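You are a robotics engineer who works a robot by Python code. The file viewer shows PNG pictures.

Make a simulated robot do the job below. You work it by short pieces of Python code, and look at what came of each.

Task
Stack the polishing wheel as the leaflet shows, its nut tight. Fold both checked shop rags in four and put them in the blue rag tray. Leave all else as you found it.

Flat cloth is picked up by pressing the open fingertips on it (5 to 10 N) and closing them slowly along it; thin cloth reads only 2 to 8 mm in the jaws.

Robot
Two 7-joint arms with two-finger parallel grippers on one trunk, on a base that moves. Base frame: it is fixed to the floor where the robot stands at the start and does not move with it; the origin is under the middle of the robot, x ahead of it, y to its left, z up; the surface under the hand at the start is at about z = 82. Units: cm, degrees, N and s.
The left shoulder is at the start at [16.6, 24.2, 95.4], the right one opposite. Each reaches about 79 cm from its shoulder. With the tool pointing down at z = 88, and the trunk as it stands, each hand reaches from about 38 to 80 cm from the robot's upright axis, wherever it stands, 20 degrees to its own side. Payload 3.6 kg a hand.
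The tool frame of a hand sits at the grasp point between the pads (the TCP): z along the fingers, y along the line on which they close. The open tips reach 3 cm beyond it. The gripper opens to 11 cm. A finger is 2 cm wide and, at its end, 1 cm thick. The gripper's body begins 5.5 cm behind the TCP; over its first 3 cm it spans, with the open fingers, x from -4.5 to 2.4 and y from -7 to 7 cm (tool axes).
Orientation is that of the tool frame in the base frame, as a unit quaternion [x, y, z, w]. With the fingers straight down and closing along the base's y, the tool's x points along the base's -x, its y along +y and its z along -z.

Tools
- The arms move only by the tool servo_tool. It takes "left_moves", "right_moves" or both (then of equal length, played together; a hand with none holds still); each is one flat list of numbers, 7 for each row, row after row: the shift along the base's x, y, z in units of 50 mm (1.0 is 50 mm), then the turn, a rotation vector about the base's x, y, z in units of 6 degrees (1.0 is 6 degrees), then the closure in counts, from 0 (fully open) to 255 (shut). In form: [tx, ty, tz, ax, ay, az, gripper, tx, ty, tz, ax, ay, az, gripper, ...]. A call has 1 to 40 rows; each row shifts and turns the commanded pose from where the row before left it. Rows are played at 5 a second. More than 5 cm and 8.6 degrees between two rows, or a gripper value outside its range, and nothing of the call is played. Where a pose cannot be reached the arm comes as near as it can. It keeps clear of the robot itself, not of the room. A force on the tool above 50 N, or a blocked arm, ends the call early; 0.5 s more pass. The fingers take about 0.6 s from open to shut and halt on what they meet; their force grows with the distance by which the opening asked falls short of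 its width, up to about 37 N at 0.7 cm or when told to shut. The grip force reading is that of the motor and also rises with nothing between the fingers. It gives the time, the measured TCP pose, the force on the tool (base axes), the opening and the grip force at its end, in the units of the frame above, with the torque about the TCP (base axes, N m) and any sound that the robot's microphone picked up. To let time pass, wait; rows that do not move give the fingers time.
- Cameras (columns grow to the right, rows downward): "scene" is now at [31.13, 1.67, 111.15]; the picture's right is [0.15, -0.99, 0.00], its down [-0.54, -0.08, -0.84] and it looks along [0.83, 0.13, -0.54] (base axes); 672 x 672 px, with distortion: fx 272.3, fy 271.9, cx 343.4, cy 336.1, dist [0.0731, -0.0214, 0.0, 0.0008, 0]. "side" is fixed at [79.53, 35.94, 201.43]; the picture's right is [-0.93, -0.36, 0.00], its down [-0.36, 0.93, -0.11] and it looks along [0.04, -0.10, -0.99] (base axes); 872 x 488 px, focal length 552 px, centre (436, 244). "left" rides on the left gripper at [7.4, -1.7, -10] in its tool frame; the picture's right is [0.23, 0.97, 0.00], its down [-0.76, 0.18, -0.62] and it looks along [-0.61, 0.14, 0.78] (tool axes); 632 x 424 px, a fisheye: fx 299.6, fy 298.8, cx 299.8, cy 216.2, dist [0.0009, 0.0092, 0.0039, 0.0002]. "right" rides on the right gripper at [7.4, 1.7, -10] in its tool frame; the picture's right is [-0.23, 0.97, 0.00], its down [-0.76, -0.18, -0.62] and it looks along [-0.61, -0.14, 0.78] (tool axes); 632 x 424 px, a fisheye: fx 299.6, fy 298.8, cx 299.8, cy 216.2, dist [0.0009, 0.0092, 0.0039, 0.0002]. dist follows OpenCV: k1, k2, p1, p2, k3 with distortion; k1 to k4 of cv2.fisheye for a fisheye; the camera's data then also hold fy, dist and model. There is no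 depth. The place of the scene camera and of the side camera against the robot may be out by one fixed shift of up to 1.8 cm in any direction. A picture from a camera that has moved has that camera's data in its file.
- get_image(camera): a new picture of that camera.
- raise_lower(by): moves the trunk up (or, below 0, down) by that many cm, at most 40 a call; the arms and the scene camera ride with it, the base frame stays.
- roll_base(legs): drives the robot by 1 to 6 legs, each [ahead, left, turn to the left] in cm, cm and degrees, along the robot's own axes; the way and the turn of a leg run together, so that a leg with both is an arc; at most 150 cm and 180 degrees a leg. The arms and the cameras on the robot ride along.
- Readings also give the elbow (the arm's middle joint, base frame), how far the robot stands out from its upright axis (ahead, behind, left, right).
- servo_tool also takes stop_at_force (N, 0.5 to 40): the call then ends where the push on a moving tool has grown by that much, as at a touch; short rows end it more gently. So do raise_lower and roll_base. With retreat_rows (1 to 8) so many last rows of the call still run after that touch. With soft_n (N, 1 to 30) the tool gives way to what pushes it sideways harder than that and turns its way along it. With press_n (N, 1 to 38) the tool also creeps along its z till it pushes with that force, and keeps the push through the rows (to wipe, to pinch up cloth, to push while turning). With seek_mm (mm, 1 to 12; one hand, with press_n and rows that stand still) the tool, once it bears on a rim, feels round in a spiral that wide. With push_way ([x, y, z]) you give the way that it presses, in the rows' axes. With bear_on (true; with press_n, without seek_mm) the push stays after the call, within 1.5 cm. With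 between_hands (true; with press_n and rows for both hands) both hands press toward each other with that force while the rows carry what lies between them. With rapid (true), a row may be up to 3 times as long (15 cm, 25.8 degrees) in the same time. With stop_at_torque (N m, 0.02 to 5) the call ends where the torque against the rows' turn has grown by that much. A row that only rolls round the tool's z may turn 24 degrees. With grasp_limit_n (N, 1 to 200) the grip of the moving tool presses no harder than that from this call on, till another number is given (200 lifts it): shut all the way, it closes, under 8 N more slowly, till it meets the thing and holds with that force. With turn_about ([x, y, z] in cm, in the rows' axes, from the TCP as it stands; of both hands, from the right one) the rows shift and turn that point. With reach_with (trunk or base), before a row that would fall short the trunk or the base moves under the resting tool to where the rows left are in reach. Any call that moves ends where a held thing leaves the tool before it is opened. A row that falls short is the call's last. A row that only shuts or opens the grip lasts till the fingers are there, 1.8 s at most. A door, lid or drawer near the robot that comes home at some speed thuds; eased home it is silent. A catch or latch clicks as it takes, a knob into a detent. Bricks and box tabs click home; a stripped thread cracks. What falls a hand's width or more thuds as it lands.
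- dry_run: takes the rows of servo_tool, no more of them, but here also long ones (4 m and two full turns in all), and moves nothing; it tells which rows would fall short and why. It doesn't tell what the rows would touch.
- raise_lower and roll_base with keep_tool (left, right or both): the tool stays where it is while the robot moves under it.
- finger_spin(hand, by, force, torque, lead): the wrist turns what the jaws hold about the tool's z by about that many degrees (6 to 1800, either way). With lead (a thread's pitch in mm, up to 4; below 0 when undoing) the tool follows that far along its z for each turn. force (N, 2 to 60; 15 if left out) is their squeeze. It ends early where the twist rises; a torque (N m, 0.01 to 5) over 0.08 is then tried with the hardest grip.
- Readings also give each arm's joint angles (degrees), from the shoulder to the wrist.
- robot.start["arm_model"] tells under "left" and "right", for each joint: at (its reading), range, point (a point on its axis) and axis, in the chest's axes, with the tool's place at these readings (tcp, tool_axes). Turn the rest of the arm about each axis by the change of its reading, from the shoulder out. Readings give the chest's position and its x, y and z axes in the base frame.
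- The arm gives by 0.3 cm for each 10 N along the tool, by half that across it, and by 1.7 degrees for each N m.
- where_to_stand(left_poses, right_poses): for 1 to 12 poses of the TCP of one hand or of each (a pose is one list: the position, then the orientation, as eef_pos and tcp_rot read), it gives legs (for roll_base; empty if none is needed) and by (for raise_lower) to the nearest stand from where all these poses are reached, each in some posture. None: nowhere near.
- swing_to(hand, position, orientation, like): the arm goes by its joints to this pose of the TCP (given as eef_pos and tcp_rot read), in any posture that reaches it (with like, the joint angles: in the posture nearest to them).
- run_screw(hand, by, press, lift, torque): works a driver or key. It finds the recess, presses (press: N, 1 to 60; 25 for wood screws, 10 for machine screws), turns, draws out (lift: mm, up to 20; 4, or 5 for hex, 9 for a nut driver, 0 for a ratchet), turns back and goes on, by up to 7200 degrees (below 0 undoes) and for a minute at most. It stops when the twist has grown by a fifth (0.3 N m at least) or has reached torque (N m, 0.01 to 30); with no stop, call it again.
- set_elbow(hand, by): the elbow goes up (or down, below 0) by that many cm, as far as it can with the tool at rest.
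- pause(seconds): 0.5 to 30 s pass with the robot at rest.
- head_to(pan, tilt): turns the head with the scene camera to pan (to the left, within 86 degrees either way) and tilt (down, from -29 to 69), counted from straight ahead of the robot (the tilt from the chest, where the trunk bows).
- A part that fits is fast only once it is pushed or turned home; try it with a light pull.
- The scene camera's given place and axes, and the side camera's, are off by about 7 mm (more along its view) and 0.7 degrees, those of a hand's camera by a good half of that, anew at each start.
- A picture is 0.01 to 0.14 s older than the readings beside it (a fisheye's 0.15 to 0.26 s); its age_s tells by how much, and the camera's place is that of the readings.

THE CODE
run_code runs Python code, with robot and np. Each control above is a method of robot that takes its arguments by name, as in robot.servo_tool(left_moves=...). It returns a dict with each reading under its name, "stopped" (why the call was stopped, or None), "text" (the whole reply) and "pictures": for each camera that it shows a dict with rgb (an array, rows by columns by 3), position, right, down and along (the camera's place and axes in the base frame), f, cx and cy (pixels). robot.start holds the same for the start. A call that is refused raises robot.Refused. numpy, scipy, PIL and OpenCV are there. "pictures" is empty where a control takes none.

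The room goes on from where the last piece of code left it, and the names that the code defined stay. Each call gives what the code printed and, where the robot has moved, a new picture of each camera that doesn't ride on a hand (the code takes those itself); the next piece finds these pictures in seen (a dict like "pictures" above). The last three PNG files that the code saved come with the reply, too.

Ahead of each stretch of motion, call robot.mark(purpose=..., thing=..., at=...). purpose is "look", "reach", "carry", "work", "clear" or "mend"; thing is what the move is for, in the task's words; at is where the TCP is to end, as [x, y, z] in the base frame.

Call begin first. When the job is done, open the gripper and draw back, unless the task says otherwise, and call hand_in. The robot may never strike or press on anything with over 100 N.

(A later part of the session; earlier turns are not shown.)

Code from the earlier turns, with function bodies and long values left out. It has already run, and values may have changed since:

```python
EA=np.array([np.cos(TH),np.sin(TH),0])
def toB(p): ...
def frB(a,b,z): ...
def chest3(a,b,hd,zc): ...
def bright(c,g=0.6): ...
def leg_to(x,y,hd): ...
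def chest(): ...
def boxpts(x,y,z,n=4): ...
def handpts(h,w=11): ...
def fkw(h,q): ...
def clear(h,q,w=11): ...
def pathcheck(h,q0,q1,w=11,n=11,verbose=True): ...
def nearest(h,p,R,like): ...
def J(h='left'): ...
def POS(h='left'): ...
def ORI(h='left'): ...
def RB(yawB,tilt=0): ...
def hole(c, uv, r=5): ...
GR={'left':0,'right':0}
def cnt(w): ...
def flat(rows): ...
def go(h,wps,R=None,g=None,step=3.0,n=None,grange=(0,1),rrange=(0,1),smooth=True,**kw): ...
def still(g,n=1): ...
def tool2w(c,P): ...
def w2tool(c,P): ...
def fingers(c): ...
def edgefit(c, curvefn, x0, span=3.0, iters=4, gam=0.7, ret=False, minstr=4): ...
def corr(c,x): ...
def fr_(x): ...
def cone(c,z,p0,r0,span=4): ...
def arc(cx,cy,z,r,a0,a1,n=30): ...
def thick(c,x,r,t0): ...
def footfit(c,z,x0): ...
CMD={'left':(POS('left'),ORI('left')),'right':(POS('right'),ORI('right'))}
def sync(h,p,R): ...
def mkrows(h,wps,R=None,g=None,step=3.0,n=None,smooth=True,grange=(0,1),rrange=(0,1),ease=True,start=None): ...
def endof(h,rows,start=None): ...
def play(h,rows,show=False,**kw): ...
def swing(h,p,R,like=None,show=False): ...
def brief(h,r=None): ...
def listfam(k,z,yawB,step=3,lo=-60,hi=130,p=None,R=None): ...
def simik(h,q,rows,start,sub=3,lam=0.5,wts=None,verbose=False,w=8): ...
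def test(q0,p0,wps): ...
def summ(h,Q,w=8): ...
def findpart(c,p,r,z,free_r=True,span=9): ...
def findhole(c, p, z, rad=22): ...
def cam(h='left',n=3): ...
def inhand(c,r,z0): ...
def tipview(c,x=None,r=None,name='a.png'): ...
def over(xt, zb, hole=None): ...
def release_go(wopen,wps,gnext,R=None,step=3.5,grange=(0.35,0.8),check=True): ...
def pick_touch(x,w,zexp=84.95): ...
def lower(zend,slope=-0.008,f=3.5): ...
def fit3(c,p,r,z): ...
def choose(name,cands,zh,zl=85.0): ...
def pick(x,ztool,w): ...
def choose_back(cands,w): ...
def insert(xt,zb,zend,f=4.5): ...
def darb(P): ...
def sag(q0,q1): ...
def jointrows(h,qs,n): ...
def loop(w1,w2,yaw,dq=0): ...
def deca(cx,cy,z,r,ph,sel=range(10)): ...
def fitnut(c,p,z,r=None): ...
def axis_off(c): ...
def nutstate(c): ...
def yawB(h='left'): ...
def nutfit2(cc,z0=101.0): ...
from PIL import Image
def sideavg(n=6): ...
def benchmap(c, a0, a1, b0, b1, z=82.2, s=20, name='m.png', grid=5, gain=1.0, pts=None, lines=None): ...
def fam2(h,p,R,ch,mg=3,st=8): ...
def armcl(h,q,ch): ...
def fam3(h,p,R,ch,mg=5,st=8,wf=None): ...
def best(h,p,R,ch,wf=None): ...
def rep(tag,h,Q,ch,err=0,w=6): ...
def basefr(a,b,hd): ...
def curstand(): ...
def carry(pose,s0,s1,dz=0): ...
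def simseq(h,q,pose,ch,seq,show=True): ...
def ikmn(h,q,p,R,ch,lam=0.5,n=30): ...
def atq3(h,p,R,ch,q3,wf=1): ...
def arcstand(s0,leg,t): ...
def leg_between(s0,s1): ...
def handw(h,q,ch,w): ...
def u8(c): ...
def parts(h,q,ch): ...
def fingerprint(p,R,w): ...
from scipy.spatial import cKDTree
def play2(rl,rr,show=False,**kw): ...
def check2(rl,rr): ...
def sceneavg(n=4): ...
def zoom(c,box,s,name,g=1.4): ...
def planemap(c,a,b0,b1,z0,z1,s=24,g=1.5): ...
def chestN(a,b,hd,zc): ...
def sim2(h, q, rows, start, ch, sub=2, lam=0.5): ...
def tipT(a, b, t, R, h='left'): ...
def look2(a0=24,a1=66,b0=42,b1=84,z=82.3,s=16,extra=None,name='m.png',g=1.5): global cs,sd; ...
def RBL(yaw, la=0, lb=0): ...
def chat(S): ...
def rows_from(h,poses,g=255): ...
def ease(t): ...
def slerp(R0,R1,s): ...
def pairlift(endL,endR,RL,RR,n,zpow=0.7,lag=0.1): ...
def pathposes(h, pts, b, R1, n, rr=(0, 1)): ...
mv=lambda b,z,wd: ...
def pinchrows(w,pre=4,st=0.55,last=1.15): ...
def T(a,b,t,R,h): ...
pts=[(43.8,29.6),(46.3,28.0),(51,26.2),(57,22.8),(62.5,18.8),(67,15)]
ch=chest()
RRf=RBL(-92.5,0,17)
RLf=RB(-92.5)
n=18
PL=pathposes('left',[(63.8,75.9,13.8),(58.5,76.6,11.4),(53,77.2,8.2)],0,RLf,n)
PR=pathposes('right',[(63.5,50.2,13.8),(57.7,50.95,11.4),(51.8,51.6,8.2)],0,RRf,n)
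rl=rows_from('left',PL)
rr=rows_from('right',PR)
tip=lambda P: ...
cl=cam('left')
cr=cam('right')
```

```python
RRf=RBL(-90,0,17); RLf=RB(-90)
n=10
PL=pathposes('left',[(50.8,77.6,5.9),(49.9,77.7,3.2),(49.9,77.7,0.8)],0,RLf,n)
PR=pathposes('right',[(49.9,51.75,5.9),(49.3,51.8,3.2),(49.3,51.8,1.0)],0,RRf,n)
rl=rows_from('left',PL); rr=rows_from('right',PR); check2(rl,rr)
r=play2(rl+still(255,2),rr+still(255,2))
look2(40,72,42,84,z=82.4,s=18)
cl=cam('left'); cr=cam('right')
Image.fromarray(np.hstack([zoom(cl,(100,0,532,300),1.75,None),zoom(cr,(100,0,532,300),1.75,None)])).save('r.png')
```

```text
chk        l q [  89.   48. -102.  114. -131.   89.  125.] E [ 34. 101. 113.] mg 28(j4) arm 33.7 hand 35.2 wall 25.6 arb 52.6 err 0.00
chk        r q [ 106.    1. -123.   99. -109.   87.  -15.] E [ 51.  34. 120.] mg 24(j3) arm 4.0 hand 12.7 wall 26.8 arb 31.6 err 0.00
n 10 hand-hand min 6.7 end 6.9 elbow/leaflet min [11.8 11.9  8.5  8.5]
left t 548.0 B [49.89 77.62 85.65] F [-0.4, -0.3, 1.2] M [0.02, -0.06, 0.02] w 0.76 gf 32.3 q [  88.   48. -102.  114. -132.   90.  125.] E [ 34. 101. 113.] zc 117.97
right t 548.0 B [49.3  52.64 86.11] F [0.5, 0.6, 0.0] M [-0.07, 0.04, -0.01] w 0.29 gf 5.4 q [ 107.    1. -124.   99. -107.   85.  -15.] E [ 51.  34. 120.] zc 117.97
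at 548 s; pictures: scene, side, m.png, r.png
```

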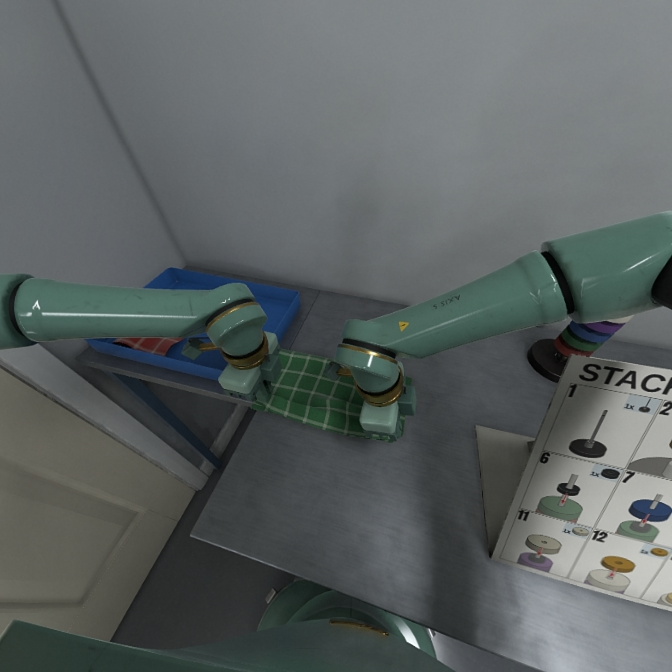

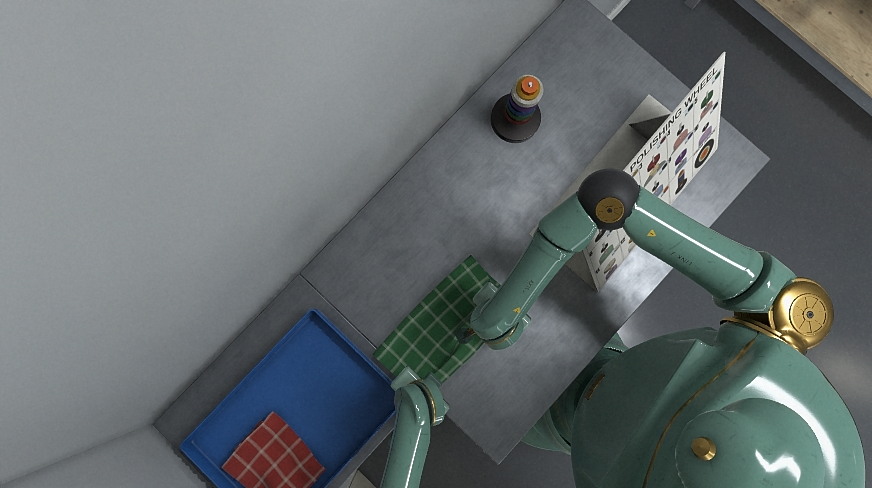

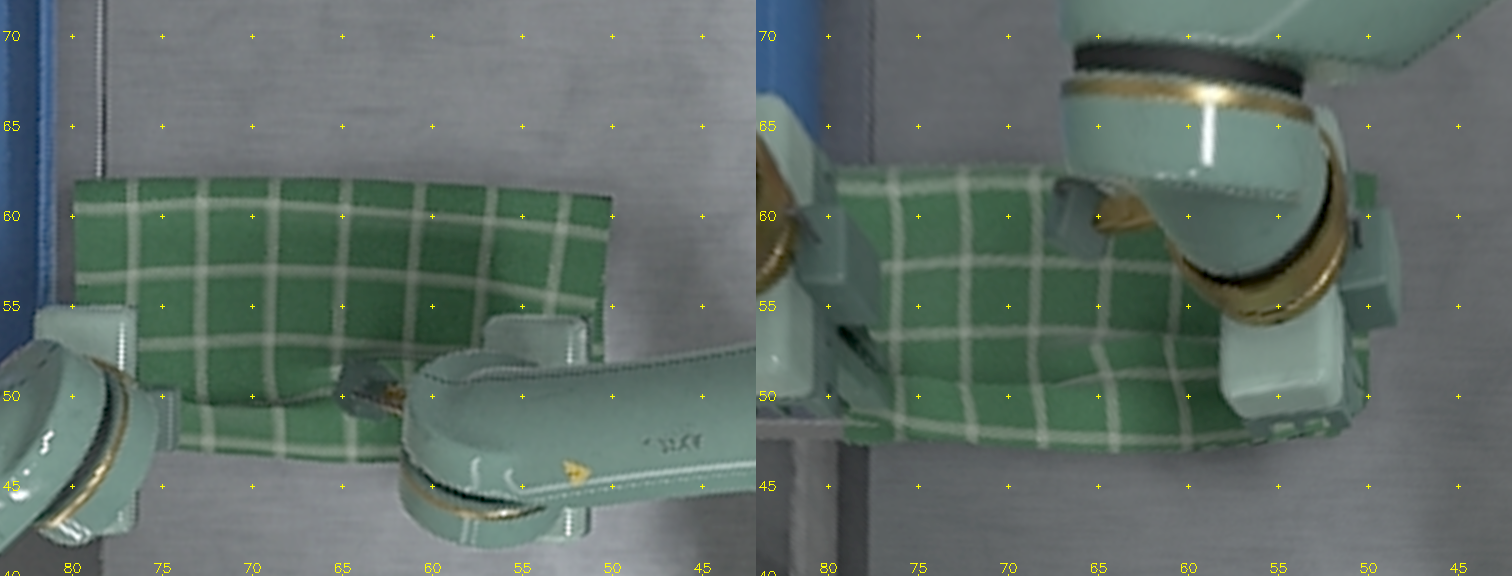

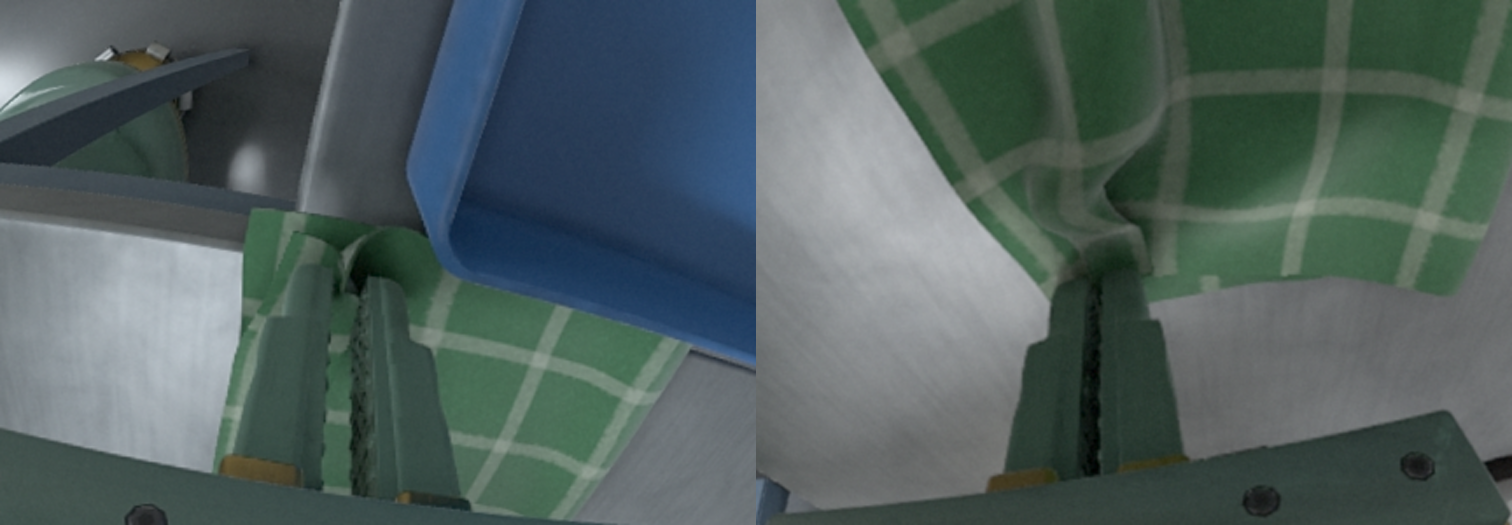

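```python
CMD['right']=(POS('right'),ORI('right')); CMD['left']=(POS('left'),ORI('left'))
robot.mark(purpose='clear',thing='green checked shop rag, folded once',at=[float(x) for x in frB(52,77,91)])
def relrows(h,da,ws,dz):
    p=toB(CMD[h][0]); P=[(frB(p[0]+a,p[1],p[2]+z),CMD[h][1]) for a,z in zip(da,dz)]
    rows=rows_from(h,P)
    for x,w in zip(rows,ws): x[6]=255 if w is None else cnt(w)
    return rows
ws=[None,None,1.3,1.8,2.3,2.8,3.3,3.8,4.3,4.6]
dz=[0,0,0,0.05,0.15,0.4,0.9,1.7,2.8,4.0]
rl=relrows('left',[.25,.5,.55,.6,.6,.6,.6,.6,.7,.9],ws,dz)
rr=relrows('right',[.45,.9,1.0,1.05,1.05,1.05,1.05,1.05,1.05,1.05],ws,dz)
sl=endof('left',rl); sr=endof('right',rr)
gl,gr=GR['left'],GR['right']; GR['left']=GR['right']=cnt(4.6)
rl2=mkrows('left',[frB(55,76,94),frB(61,70,96),frB(62.5,65.5,95)],RB(-180),start=sl,n=18)
rr2=mkrows('right',[frB(50,54,94),frB(49.2,59,96),frB(49,63.8,95)],RB(0),start=sr,n=18)
GR['left'],GR['right']=gl,gr
check2(rl+rl2,rr+rr2)
```

```text
chk        l q [ 104.   18. -105.   82. -111.   93.   28.] E [ 44.  87. 120.] mg 29(j4) arm 24.9 hand 23.0 wall 12.8 arb 35.9 err 0.00
chk        r q [ 113.   -3. -111.   93.  -99.   80. -105.] E [ 50.  37. 124.] mg 20(j2) arm 3.9 hand 12.3 wall 27.8 arb 32.3 err 0.00
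n 28 hand-hand min 3.6 end 4.5 elbow/leaflet min [11.6 11.7  8.4  8.4]
at 548 s; pictures: none, as the robot has not moved
```

```python
r=play2(rl,rr)
robot.mark(purpose='reach',thing='green checked shop rag, middle line of the doubled rag',at=[float(x) for x in frB(61.5,64.7,85.3)])
r=play2(rl2+still(cnt(4.6),2),rr2+still(cnt(4.6),2))
look2(40,72,42,84,z=82.4,s=18)
cl=cam('left'); cr=cam('right')
i1=benchmap(u8(cl),42,68,46,84,z=82.4,s=20,name=None,gain=1.5)
i2=benchmap(u8(cr),42,68,46,84,z=82.7,s=20,name=None,gain=1.5)
Image.fromarray(np.hstack([i1,i2])).save('r.png')
```

```text
left t 550.9 B [50.78 77.71 89.72] F [-0.9, -0.1, 0.8] M [0.03, -0.12, 0.01] w 4.57 gf 0.1 q [  93.   49. -100.  115. -128.   94.  122.] E [ 34. 101. 115.] zc 117.97
right t 550.9 B [50.32 52.61 90.12] F [0.4, 0.4, -0.2] M [-0.05, 0.05, -0.01] w 4.57 gf 0.1 q [ 112.    2. -122.  100. -104.   89.  -19.] E [ 51.  33. 123.] zc 117.97
left t 555.0 B [62.52 65.53 95.02] F [-0.2, -0.3, 0.7] M [0.04, -0.02, 0.01] w 4.57 gf 0.0 q [ 104.   18. -105.   81. -110.   93.   27.] E [ 44.  87. 120.] zc 117.94
right t 555.0 B [49.01 63.85 94.97] F [0.4, 0.4, -0.2] M [-0.06, 0.05, -0.01] w 4.57 gf 0.0 q [ 114.   -4. -113.   93.  -97.   78. -104.] E [ 50.  37. 125.] zc 117.94
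at 555 s; pictures: scene, side, m.png, r.png
```

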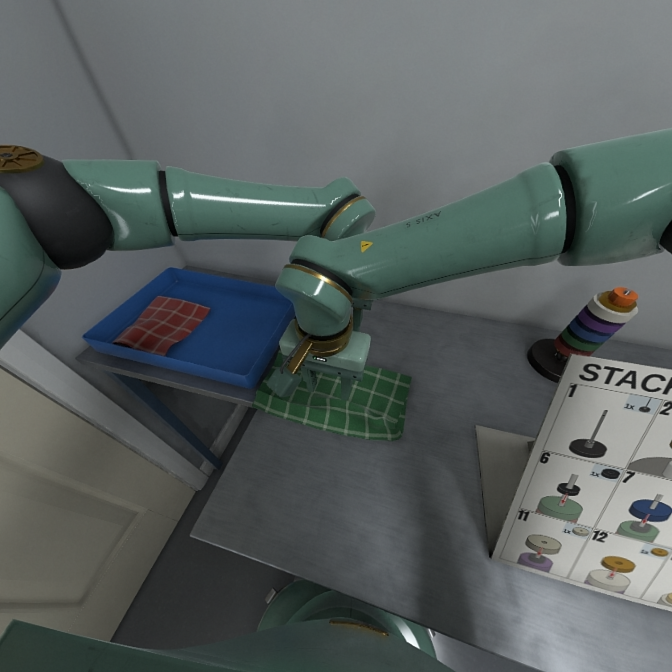

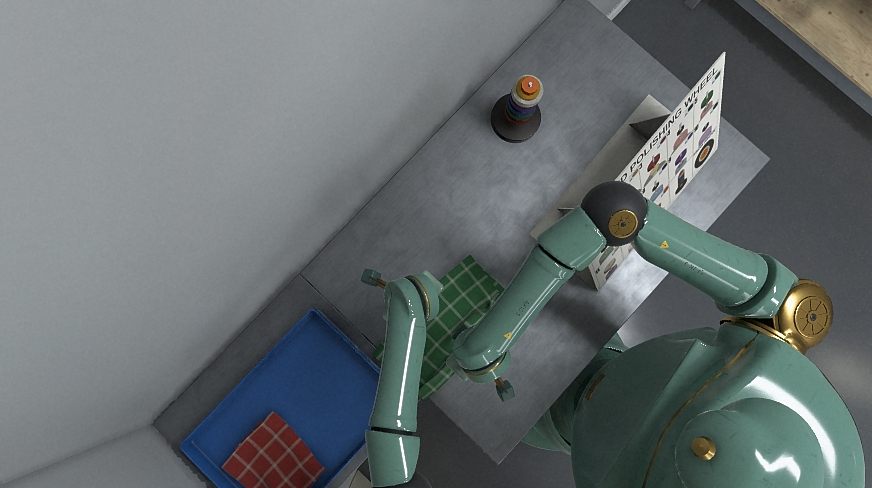

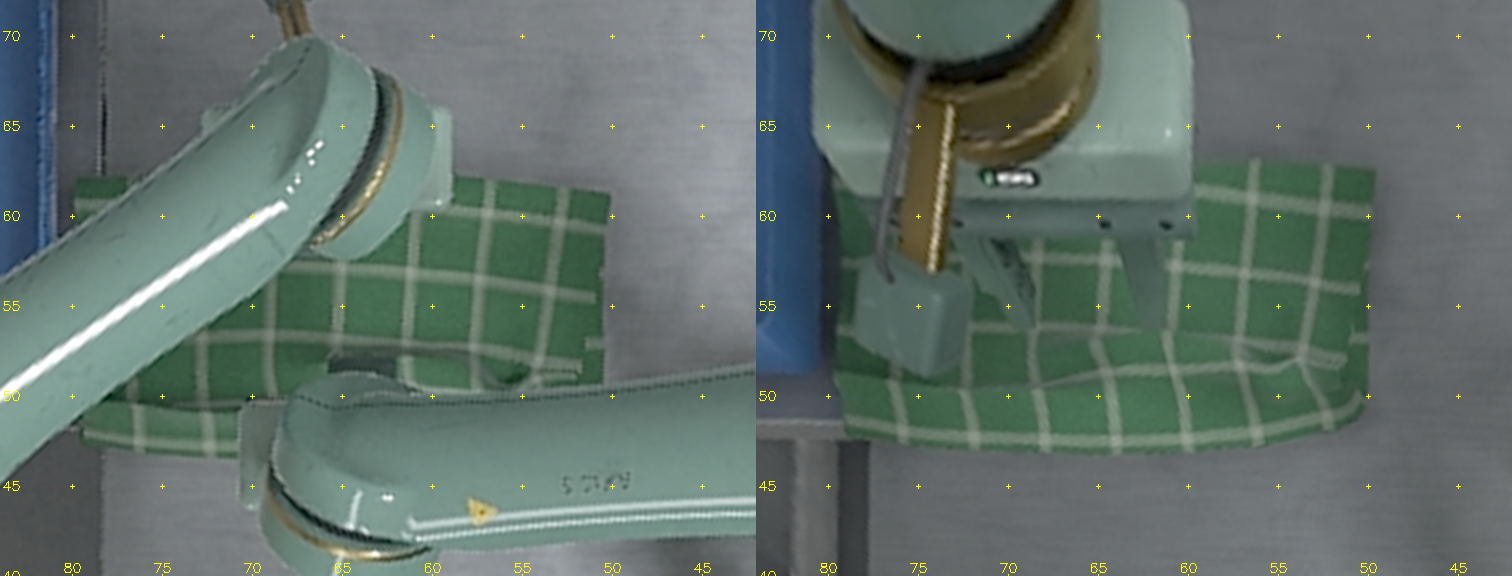

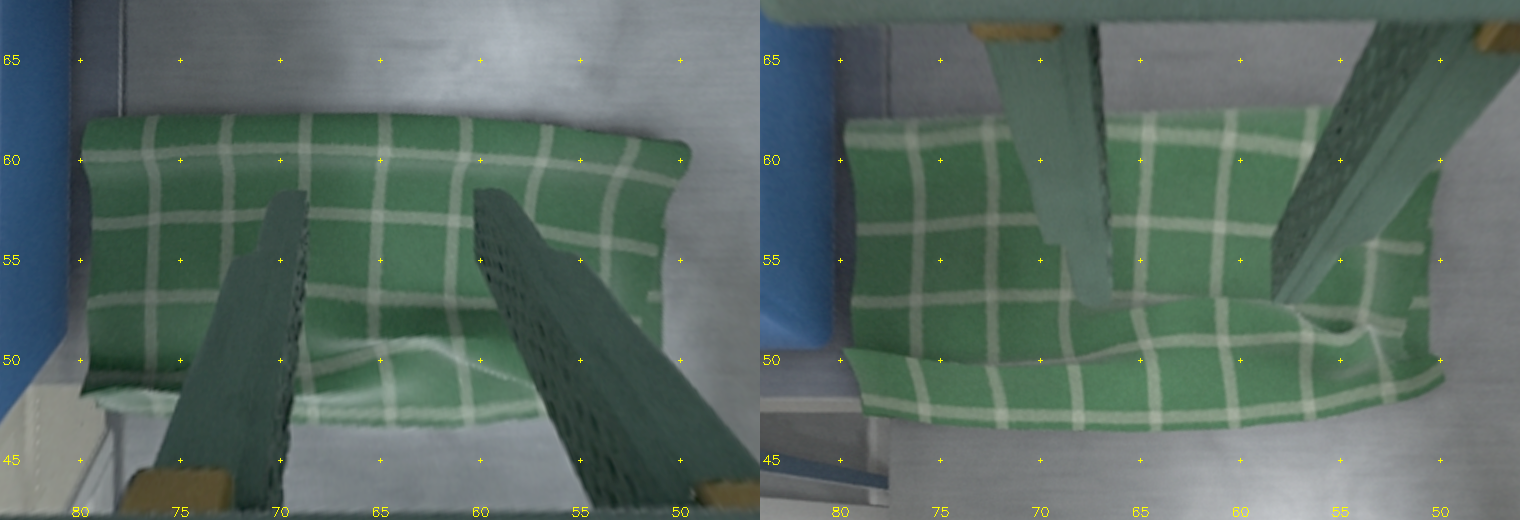

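```python
CMD['right']=(POS('right'),ORI('right')); CMD['left']=(POS('left'),ORI('left'))
RLp=RBL(-180,5,0); RRp=RBL(0,-3,0)
rl=mkrows('left',[tipT(59.8,64.85,5,RLp,'left'),tipT(59.4,64.85,2.6,RLp,'left')],RLp,n=7)
rr=mkrows('right',[tipT(48.6,64.6,4,RRp,'right'),tipT(48.6,64.6,0.9,RRp,'right')],RRp,n=7)
check2(rl,rr)
sl=endof('left',rl)
rl3=mkrows('left',[tipT(59.4,64.85,0.5,RLp,'left')],RLp,n=3,start=sl)
check2(rl+rl3,rr)
# triangulate a few stripe crossings is not needed; show finger prints
fp=fingerprint(tipT(59.4,64.85,0,RLp,'left'),RLp,4.6)+fingerprint(tipT(48.6,64.6,0,RRp,'right'),RRp,4.6)
i1=benchmap(u8(cl),44,66,54,76,z=82.4,s=32,name=None,gain=1.5,lines=fp,grid=2)
i2=benchmap(u8(cr),44,66,54,76,z=82.7,s=32,name=None,gain=1.5,lines=fp,grid=2)
Image.fromarray(np.hstack([i1,i2])).save('r.png')
```

```text
chk        l q [  96.   17. -107.   81. -112.   89.   30.] E [ 44.  86. 115.] mg 40(j2) arm 23.2 hand 22.6 wall 13.0 arb 35.7 err 0.00
chk        r q [ 105.   -9. -120.   89. -105.   70.  -96.] E [ 50.  40. 120.] mg 14(j2) arm 6.0 hand 19.3 wall 31.9 arb 39.8 err 0.00
n 7 hand-hand min 3.3 end 3.3 elbow/leaflet min [11.5 11.5 10.9 12.5]
chk        l q [  94.   16. -108.   79. -112.   87.   31.] E [ 44.  86. 114.] mg 39(j2) arm 23.2 hand 22.6 wall 13.0 arb 35.7 err 0.00
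chk        r q [ 105.   -9. -120.   89. -105.   70.  -96.] E [ 50.  40. 120.] mg 14(j2) arm 6.0 hand 19.3 wall 31.9 arb 39.8 err 0.00
n 10 hand-hand min 3.0 end 3.1 elbow/leaflet min [11.5 11.5 10.9 12.5]
at 555 s; pictures: r.png
```

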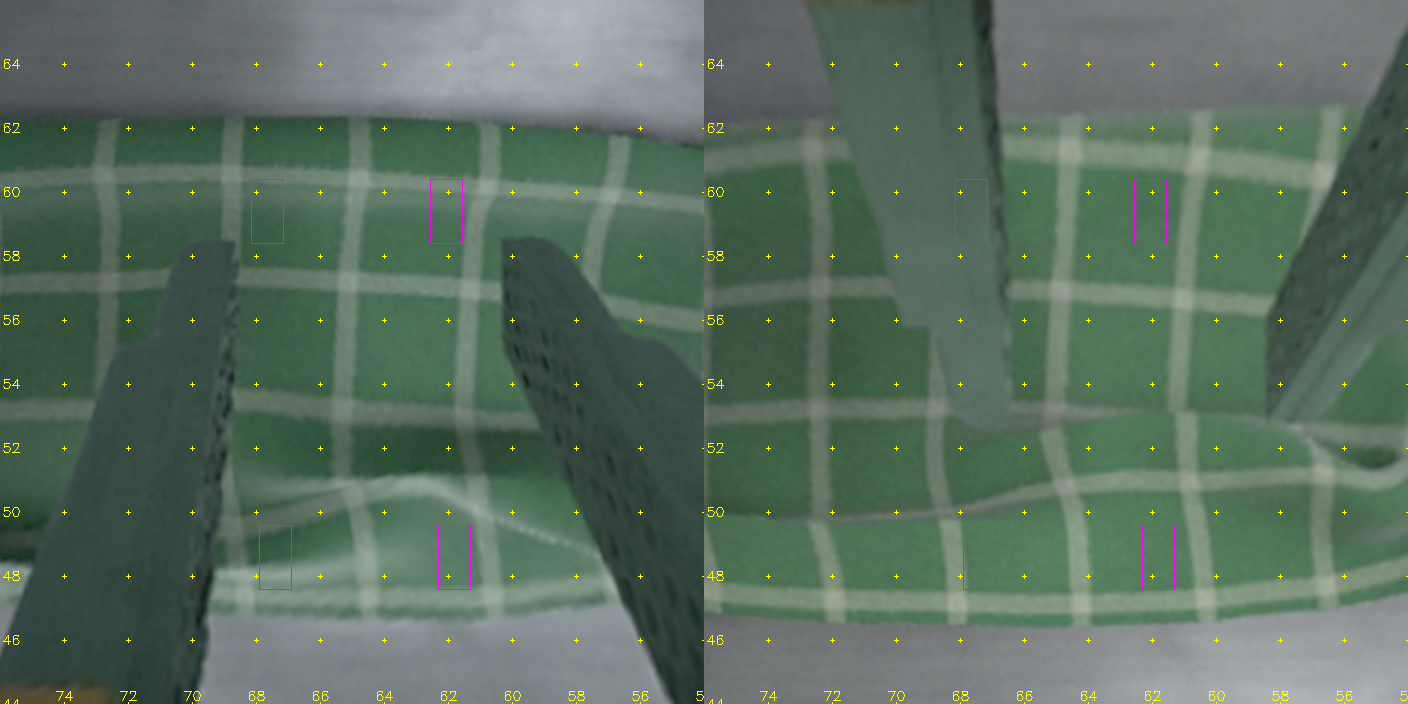

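```python
rl=mkrows('left',[tipT(59.8,64.85,5,RLp,'left'),tipT(59.3,64.85,0.75,RLp,'left')],RLp,n=8)
rr=mkrows('right',[tipT(48.7,64.6,4,RRp,'right'),tipT(48.7,64.6,0.6,RRp,'right')],RRp,n=8)
r=play2(rl,rr)
robot.mark(purpose='work',thing='green checked shop rag: smooth out the ruck',at=[float(x) for x in tipT(61.5,64.85,0.3,RLp,'left')])
g=cnt(4.6)
st=[list(np.array(EA)[:3]*0.36/5)+[0,0,0,g] for i in range(6)]
r=play2(still(g,4)+st+still(g,1),still(g,11),press_n=3.5)
cl=cam('left'); cr=cam('right')
i1=benchmap(u8(cl),44,68,50,80,z=82.4,s=24,name=None,gain=1.5,grid=2)
i2=benchmap(u8(cr),44,68,50,80,z=82.7,s=24,name=None,gain=1.5,grid=2)
Image.fromarray(np.hstack([i1,i2])).save('r.png')
look2(40,72,42,84,z=82.4,s=18)
```

```text
left t 557.0 B [59.59 64.88 85.63] F [-0.3, -0.3, 0.8] M [0.05, -0.05, 0.01] w 4.57 gf 0.0 q [  94.   17. -108.   80. -113.   87.   31.] E [ 44.  86. 114.] zc 117.94
right t 557.0 B [48.5  64.62 85.86] F [0.4, 0.5, 0.0] M [-0.07, 0.05, 0.0] w 4.57 gf 0.1 q [ 105.   -9. -120.   89. -105.   70.  -96.] E [ 50.  40. 119.] zc 117.94
left t 559.6 B [61.51 64.84 85.03] F [-1.7, 0.3, 4.1] M [0.16, -0.08, 0.05] w 4.57 gf 0.2 q [  93.   14. -108.   73. -111.   87.   27.] E [ 44.  85. 114.] zc 117.95
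right t 559.6 B [48.49 64.61 85.42] F [0.8, 0.1, 3.4] M [-0.06, 0.04, -0.01] w 4.57 gf 0.0 q [ 104.  -10. -121.   89. -106.   70.  -96.] E [ 50.  40. 119.] zc 117.95
at 560 s; pictures: scene, side, r.png, m.png
```

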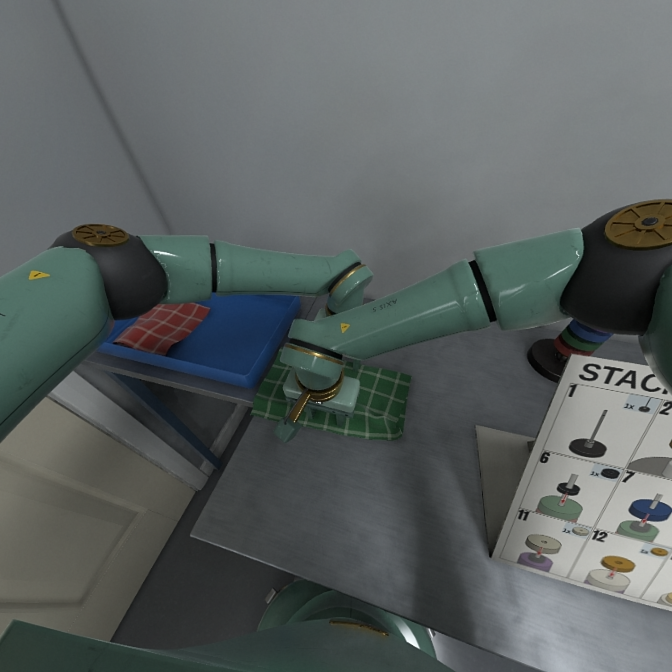

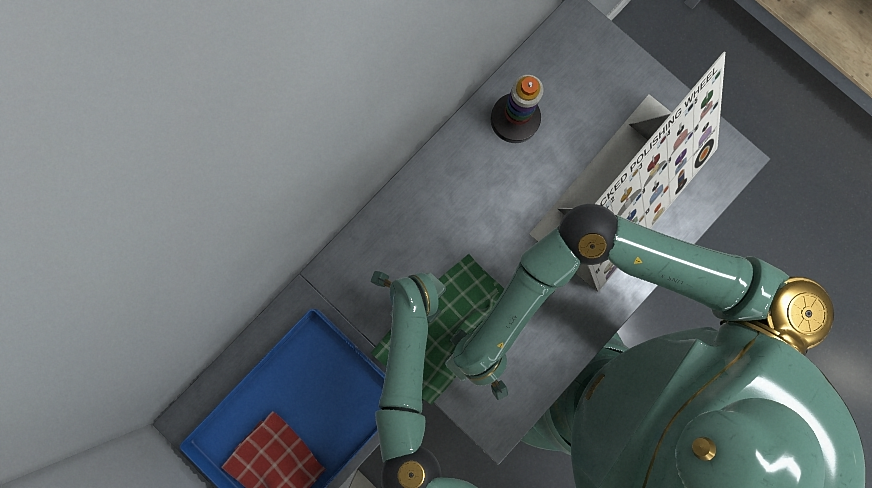

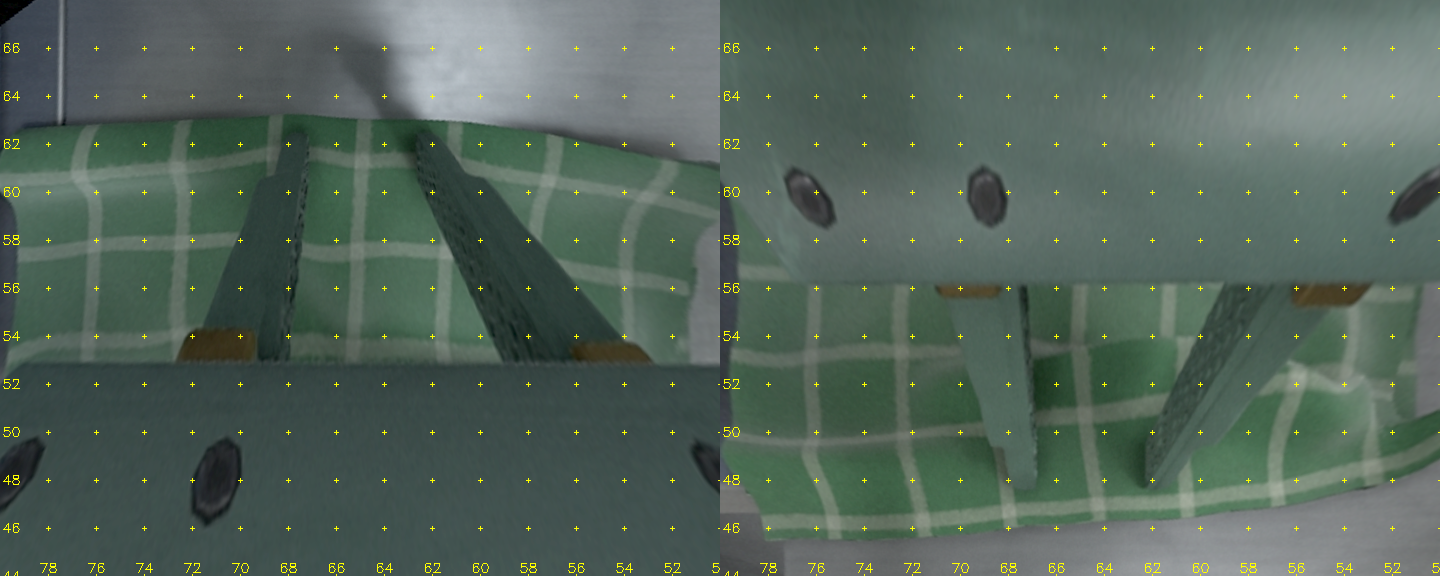

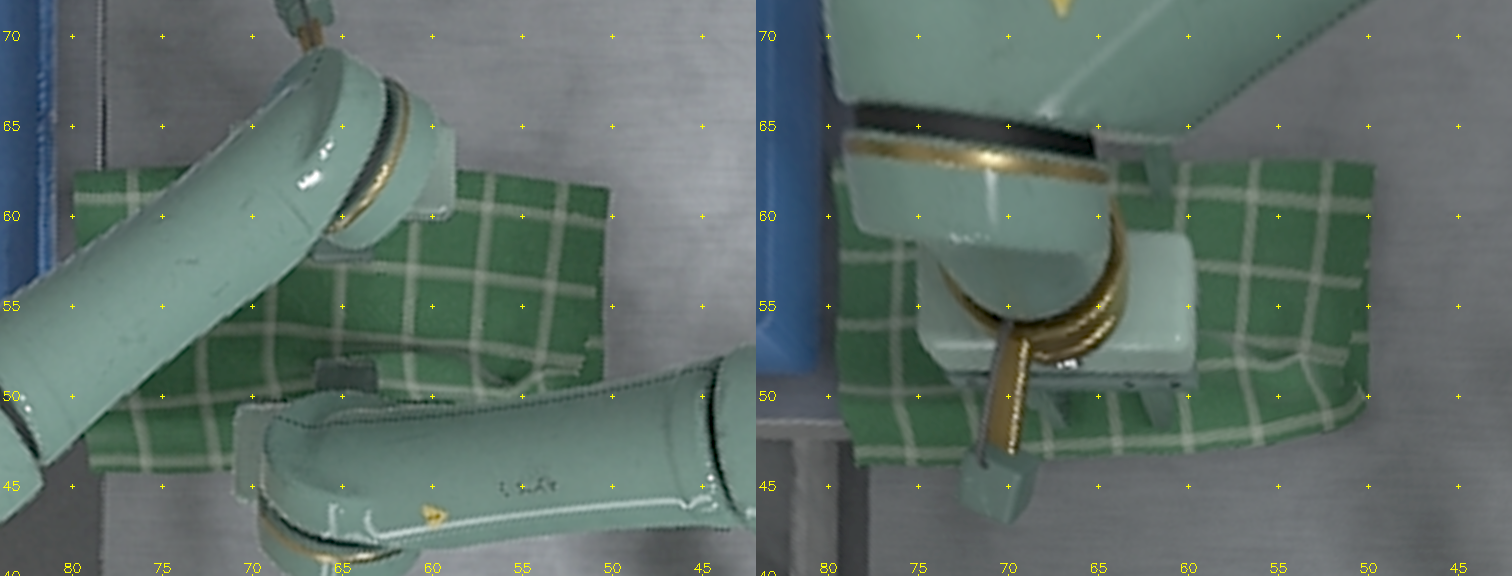

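```python
CMD['right']=(POS('right'),ORI('right')); CMD['left']=(POS('left'),ORI('left'))
st=[list(np.array(EA)[:3]*0.28/5)+[0,0,0,g] for i in range(4)]
r=play2(still(g,1)+st+still(g,1),still(g,6),press_n=4)
cl=cam('left'); cr=cam('right')
i1=benchmap(u8(cl),44,68,50,80,z=82.4,s=24,name=None,gain=1.5,grid=2)
i2=benchmap(u8(cr),44,68,50,80,z=82.7,s=24,name=None,gain=1.5,grid=2)
Image.fromarray(np.hstack([i1,i2])).save('r.png')
look2(40,72,42,84,z=82.4,s=18)
```

```text
left t 561.1 B [62.71 64.83 85.03] F [-2.4, 0.0, 4.4] M [0.15, -0.05, 0.06] w 4.57 gf 0.1 q [  93.   12. -108.   69. -110.   87.   24.] E [ 45.  84. 114.] zc 117.95
right t 561.1 B [48.5  64.62 85.39] F [1.1, 0.3, 3.4] M [-0.14, 0.07, 0.0] w 4.57 gf 0.0 q [ 104.  -10. -121.   88. -106.   70.  -96.] E [ 50.  40. 119.] zc 117.95
at 561 s; pictures: scene, side, r.png, m.png
```

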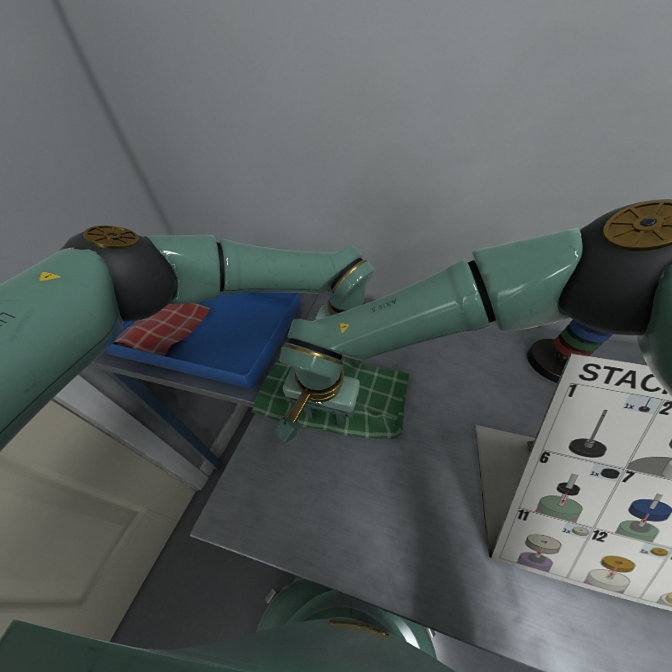

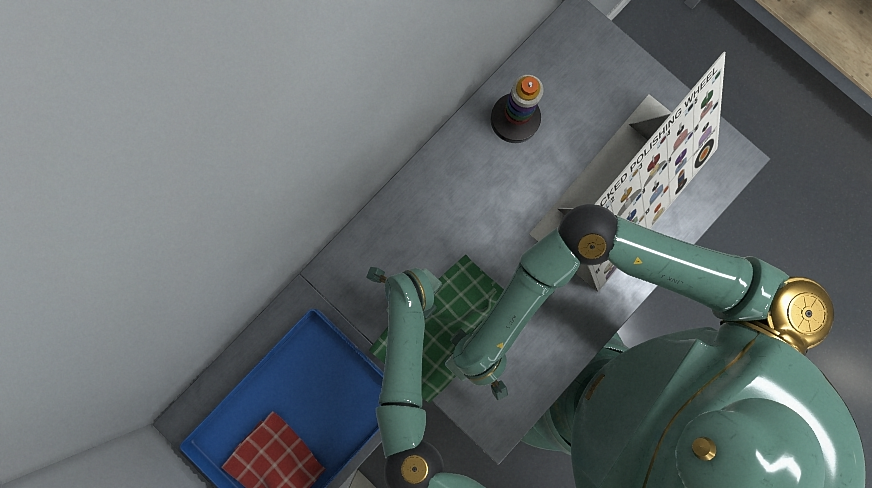

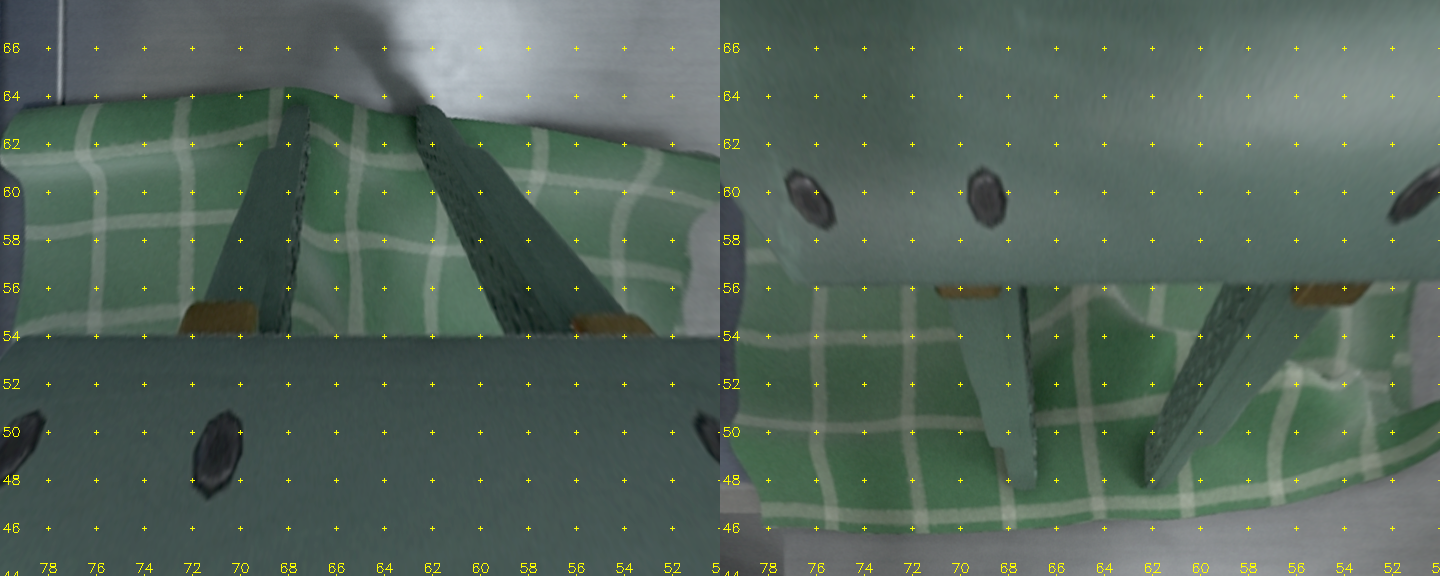

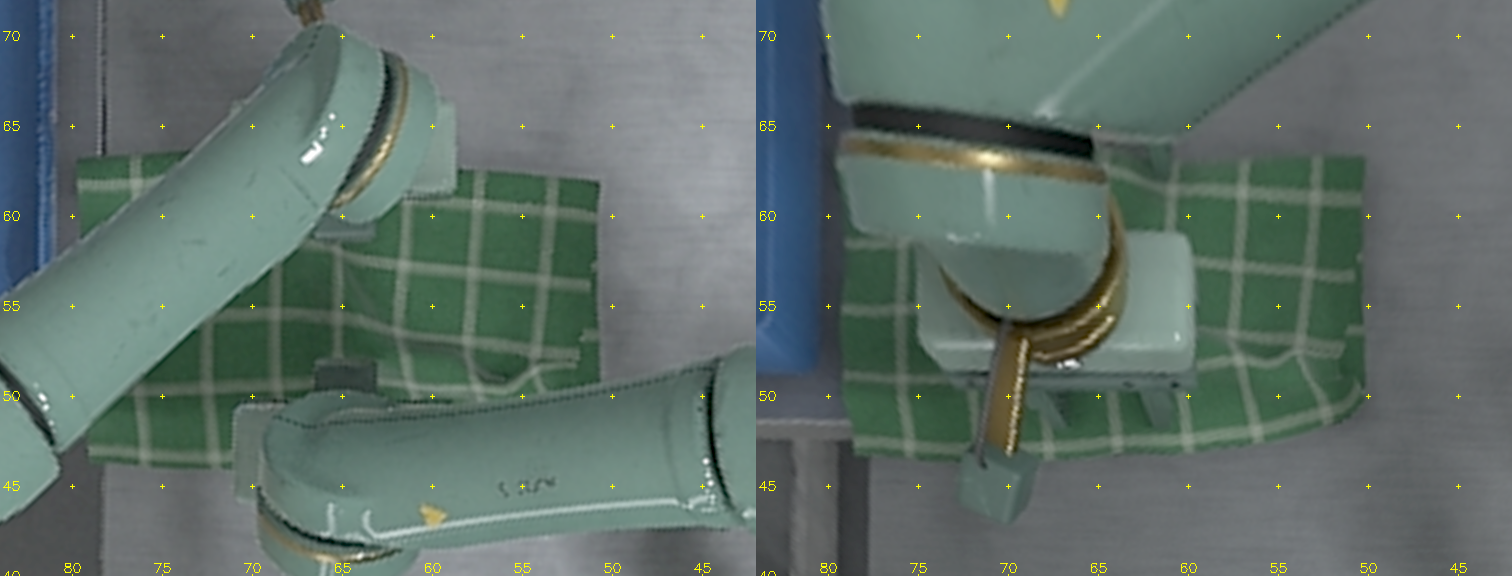

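```python
CMD['right']=(POS('right'),ORI('right')); CMD['left']=(POS('left'),ORI('left'))
RLq=RB(-180); RRq=RBL(-90,0,17)
n=20
rl=mkrows('left',[frB(62.7,65.0,88.5),frB(60,71,91),frB(53,74.5,91.5),frB(47.6,74.3,90.5)],RLq,n=n,g=cnt(4.4))
rr=mkrows('right',[frB(48.5,64.3,89),frB(49.5,59,91.5),tipT(51.2,52.6,5.2,RRq,'right')],RRq,n=n,rrange=(0.12,1))
check2(rl,rr)
print(max(np.linalg.norm(x[3:6])*6 for x in rr))
```

```text
chk        l q [ 102.   45. -111.  122. -123.   87.   46.] E [ 36.  99. 118.] mg 22(j4) arm 24.5 hand 24.4 wall 11.5 arb 34.9 err 0.00
chk        r q [ 112.    1. -121.   96. -104.   90.  -22.] E [ 51.  34. 123.] mg 14(j2) arm 5.8 hand 13.9 wall 27.0 arb 32.6 err 0.00
n 20 hand-hand min 0.2 end 0.4 elbow/leaflet min [11.3 11.3 10.8 11.6]
6.436382004109516
at 561 s; pictures: none, as the robot has not moved
```

```python
ch=chest()
for yl,la,yr,lb,lar in((-180,0,-90,10,0),(-180,-8,-90,12,0),(-180,-8,-105,12,0),(-180,-8,-105,15,0),(-180,0,-75,12,0),(-180,-10,-100,14,6),(-180,-10,-110,14,0)):
    RLq=RBL(yl,la,0); RRq=RBL(yr,lar,lb)
    rl=mkrows('left',[frB(62.7,65.0,88.5),frB(60,71,91),frB(53,74.5,91.5),tipT(47.5,74.3,4,RLq,'left'),tipT(47.4,74.3,0.3,RLq,'left')],RLq,n=24,g=cnt(4.4))
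    rr=mkrows('right',[frB(48.5,64.3,89),frB(49.5,59,91.5),tipT(51.2,52.6,4,RRq,'right'),tipT(51.2,52.6,0.7,RRq,'right')],RRq,n=24,rrange=(0.1,0.9))
    print(yl,la,yr,lb,lar); check2(rl,rr)
```

```text
-180 0 -90 10 0
chk        l q [  96.   43. -113.  119. -129.   82.   49.] E [ 36.  99. 115.] mg 23(j4) arm 24.5 hand 24.4 wall 11.5 arb 34.9 err 0.00
chk        r q [ 105.    6. -121.   99. -110.   81.  -16.] E [ 52.  32. 119.] mg 14(j2) arm 3.0 hand 12.5 wall 26.8 arb 31.6 err 0.00
n 24 hand-hand min 1.1 end 2.6 elbow/leaflet min [11.1 11.3  7.5  7.3]
-180 -8 -90 12 0
chk        l q [  95.   46. -115.  125. -140.   80.   57.] E [ 35. 100. 115.] mg 17(j4) arm 24.3 hand 24.3 wall 11.5 arb 34.9 err 0.00
chk        r q [ 105.    4. -122.   97. -109.   83.  -17.] E [ 51.  32. 120.] mg 14(j2) arm 3.3 hand 12.8 wall 26.8 arb 31.9 err 0.00
n 24 hand-hand min 0.6 end 3.0 elbow/leaflet min [11.2 11.3  7.8  7.7]
-180 -8 -105 12 0
chk        l q [  95.   46. -115.  125. -140.   80.   57.] E [ 35. 100. 115.] mg 17(j4) arm 24.3 hand 24.3 wall 11.5 arb 34.9 err 0.00
chk        r q [ 104.    5. -121.   97. -111.   84.   -3.] E [ 51.  32. 119.] mg 14(j2) arm 3.0 hand 13.3 wall 26.6 arb 30.8 err 0.00
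n 24 hand-hand min 0.5 end 5.2 elbow/leaflet min [10.8 10.9  7.5  7.4]
-180 -8 -105 15 0
chk        l q [  95.   46. -115.  125. -140.   80.   57.] E [ 35. 100. 115.] mg 17(j4) arm 24.3 hand 24.3 wall 11.5 arb 34.9 err 0.00
chk        r q [ 105.    2. -122.   95. -110.   87.   -4.] E [ 51.  34. 119.] mg 14(j2) arm 3.5 hand 13.7 wall 26.6 arb 31.3 err 0.00
n 24 hand-hand min 0.3 end 4.9 elbow/leaflet min [10.9 11.   8.   8. ]
-180 0 -75 12 0
chk        l q [  96.   43. -113.  119. -129.   82.   49.] E [ 36.  99. 115.] mg 23(j4) arm 24.5 hand 24.4 wall 11.5 arb 34.9 err 0.00
chk        r q [ 106.    4. -122.   97. -108.   82.  -32.] E [ 51.  33. 120.] mg 14(j2) arm 3.5 hand 11.7 wall 26.6 arb 32.8 err 0.00
n 24 hand-hand min 0.8 end 2.0 elbow/leaflet min [11.3 11.3  8.   7.8]
-180 -10 -100 14 6
chk        l q [  95.   46. -115.  127. -143.   80.   59.] E [ 35. 100. 115.] mg 16(j4) arm 24.3 hand 24.3 wall 11.5 arb 34.9 err 0.00
chk        r q [ 104.    3. -122.   91. -103.   86.  -16.] E [ 51.  33. 119.] mg 14(j2) arm 3.5 hand 13.9 wall 25.3 arb 30.9 err 0.00
n 24 hand-hand min 0.2 end 5.3 elbow/leaflet min [10.7 10.8  7.9  8. ]
-180 -10 -110 14 0
chk        l q [  95.   46. -115.  127. -143.   80.   59.] E [ 35. 100. 115.] mg 16(j4) arm 24.3 hand 24.3 wall 11.5 arb 34.9 err 0.00
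chk        r q [ 104.    3. -121.   96. -110.   86.    1.] E [ 51.  33. 119.] mg 14(j2) arm 3.2 hand 13.7 wall 26.5 arb 30.9 err 0.00
n 24 hand-hand min 0.4 end 6.1 elbow/leaflet min [10.8 10.9  7.7  7.7]
at 561 s; pictures: none, as the robot has not moved
```

```python
RLq=RBL(-180,-8,0); RRq=RBL(-100,0,13)
n=22
rl=mkrows('left',[frB(62.7,65.1,88.5),frB(62,72.5,91),frB(55,76,91),tipT(47.5,74.4,3.5,RLq,'left')],RLq,n=n,g=cnt(4.4),rrange=(0.3,1))
rr=mkrows('right',[frB(48.5,64.2,89),frB(49.3,56,91.2),frB(50.3,53.3,90.6),tipT(51.2,52.4,4.2,RRq,'right')],RRq,n=n,rrange=(0.14,1))
check2(rl,rr); print(max(np.linalg.norm(x[3:6])*6 for x in rr))
Q,_,e=sim2('right',J('right'),rr,CMD['right'],chest()); print(np.array([parts('right',q,chest()) for q in Q]).min(1))
```

```text
chk        l q [  99.   47. -113.  128. -136.   83.   55.] E [ 35. 100. 117.] mg 16(j4) arm 24.5 hand 24.5 wall 11.5 arb 34.9 err 0.00
chk        r q [ 109.    5. -120.   99. -107.   87.  -10.] E [ 51.  32. 122.] mg 14(j2) arm 5.6 hand 13.0 wall 26.6 arb 31.1 err 0.00
n 22 hand-hand min 1.1 end 4.4 elbow/leaflet min [11.3 11.3 10.1  9.7]
6.613847475509667
[10.8 11.1 11.5 11.9 12.4 12.7 13.  13.2 13.3 13.3 13.2 13.1 12.9 12.6 12.3 11.9 11.5 11.  10.7 10.3 10.   9.7]
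at 561 s; pictures: none, as the robot has not moved
```

```python
best=None
n=24
rl=mkrows('left',[frB(62.7,65.1,88.5),frB(63.5,72,91),frB(60,77.5,92),frB(53,77,91),tipT(47.5,74.4,3.5,RLq,'left')],RLq,n=n,g=cnt(4.4),rrange=(0.4,1))
rr1=mkrows('right',[frB(48.5,64.2,89),frB(48.8,57,91.2),frB(49.5,54,91)],RBL(-25,0,8),n=9,rrange=(0.25,1),ease=False)
rr2=mkrows('right',[tipT(51.2,52.4,4.2,RRq,'right')],RRq,n=12,start=endof('right',rr1),ease=False)
rr=rr1+rr2
check2(rl,rr); print(max(np.linalg.norm(x[3:6])*6 for x in rr))
QL,_,_=sim2('left',J('left'),rl,CMD['left'],ch); QR,_,_=sim2('right',J('right'),rr+still(rr[-1][6],3),CMD['right'],ch)
print([round(cKDTree(handw('left',a,ch,4.5)).query(handw('right',b,ch,4.5))[0].min(),1) for a,b in zip(QL,QR)])
```

```text
chk        l q [  99.   47. -113.  128. -136.   84.   55.] E [ 35. 100. 117.] mg 16(j4) arm 24.5 hand 24.5 wall 10.4 arb 34.9 err 0.00
chk        r q [ 110.    5. -120.   99. -107.   87.   -9.] E [ 51.  32. 122.] mg 14(j2) arm 5.8 hand 10.4 wall 26.6 arb 31.1 err 0.00
n 24 hand-hand min 2.9 end 4.4 elbow/leaflet min [12.2 12.2 10.3  9.9]
6.261835218483343
[np.float64(6.0), np.float64(6.1), np.float64(5.9), np.float64(5.8), np.float64(6.0), np.float64(6.5), np.float64(6.9), np.float64(7.7), np.float64(8.0), np.float64(8.4), np.float64(9.3), np.float64(9.4), np.float64(9.5), np.float64(9.4), np.float64(6.7), np.float64(4.3), np.float64(3.6), np.float64(3.4), np.float64(3.2), np.float64(3.0), np.float64(2.9), np.float64(3.4), np.float64(4.0), np.float64(4.4)]
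at 561 s; pictures: none, as the robot has not moved
```

```python
robot.mark(purpose='mend',thing='green checked shop rag: top hem lies 3 cm too far, take its corners again',at=[float(x) for x in frB(47.4,74.3,85.2)])
r=play2(rl+still(rl[-1][6],2),rr+still(rr[-1][6],2))
cl=cam('left'); cr=cam('right')
fl=fingerprint(tipT(47.4,74.3,0,RLq,'left'),RLq,4.4); fr_=fingerprint(tipT(51.2,52.4,0,RRq,'right'),RRq,4.6)
i1=benchmap(u8(cl),42,58,66,82,z=82.2,s=42,name=None,gain=1.5,grid=2,lines=fl)
i2=benchmap(u8(cr),43,59,46,62,z=82.7,s=42,name=None,gain=1.5,grid=2,lines=fr_)
Image.fromarray(np.hstack([i1,i2])).save('r.png')
Image.fromarray(np.hstack([zoom(cl,(100,0,532,300),1.75,None),zoom(cr,(100,0,532,300),1.75,None)])).save('s.png')
look2(40,72,42,84,z=82.4,s=18)
```

```text
left t 566.4 B [47.09 74.43 88.23] F [-0.4, -0.2, 0.7] M [0.03, -0.03, 0.01] w 4.57 gf 0.0 q [  98.   47. -112.  128. -137.   84.   54.] E [ 35. 100. 116.] zc 117.94
right t 566.4 B [51.23 53.07 89.14] F [0.5, 0.5, -0.2] M [-0.07, 0.06, 0.0] w 4.57 gf 0.0 q [ 109.    5. -120.   99. -107.   86.   -9.] E [ 51.  32. 122.] zc 117.94
at 566 s; pictures: scene, side, r.png, s.png, m.png
```

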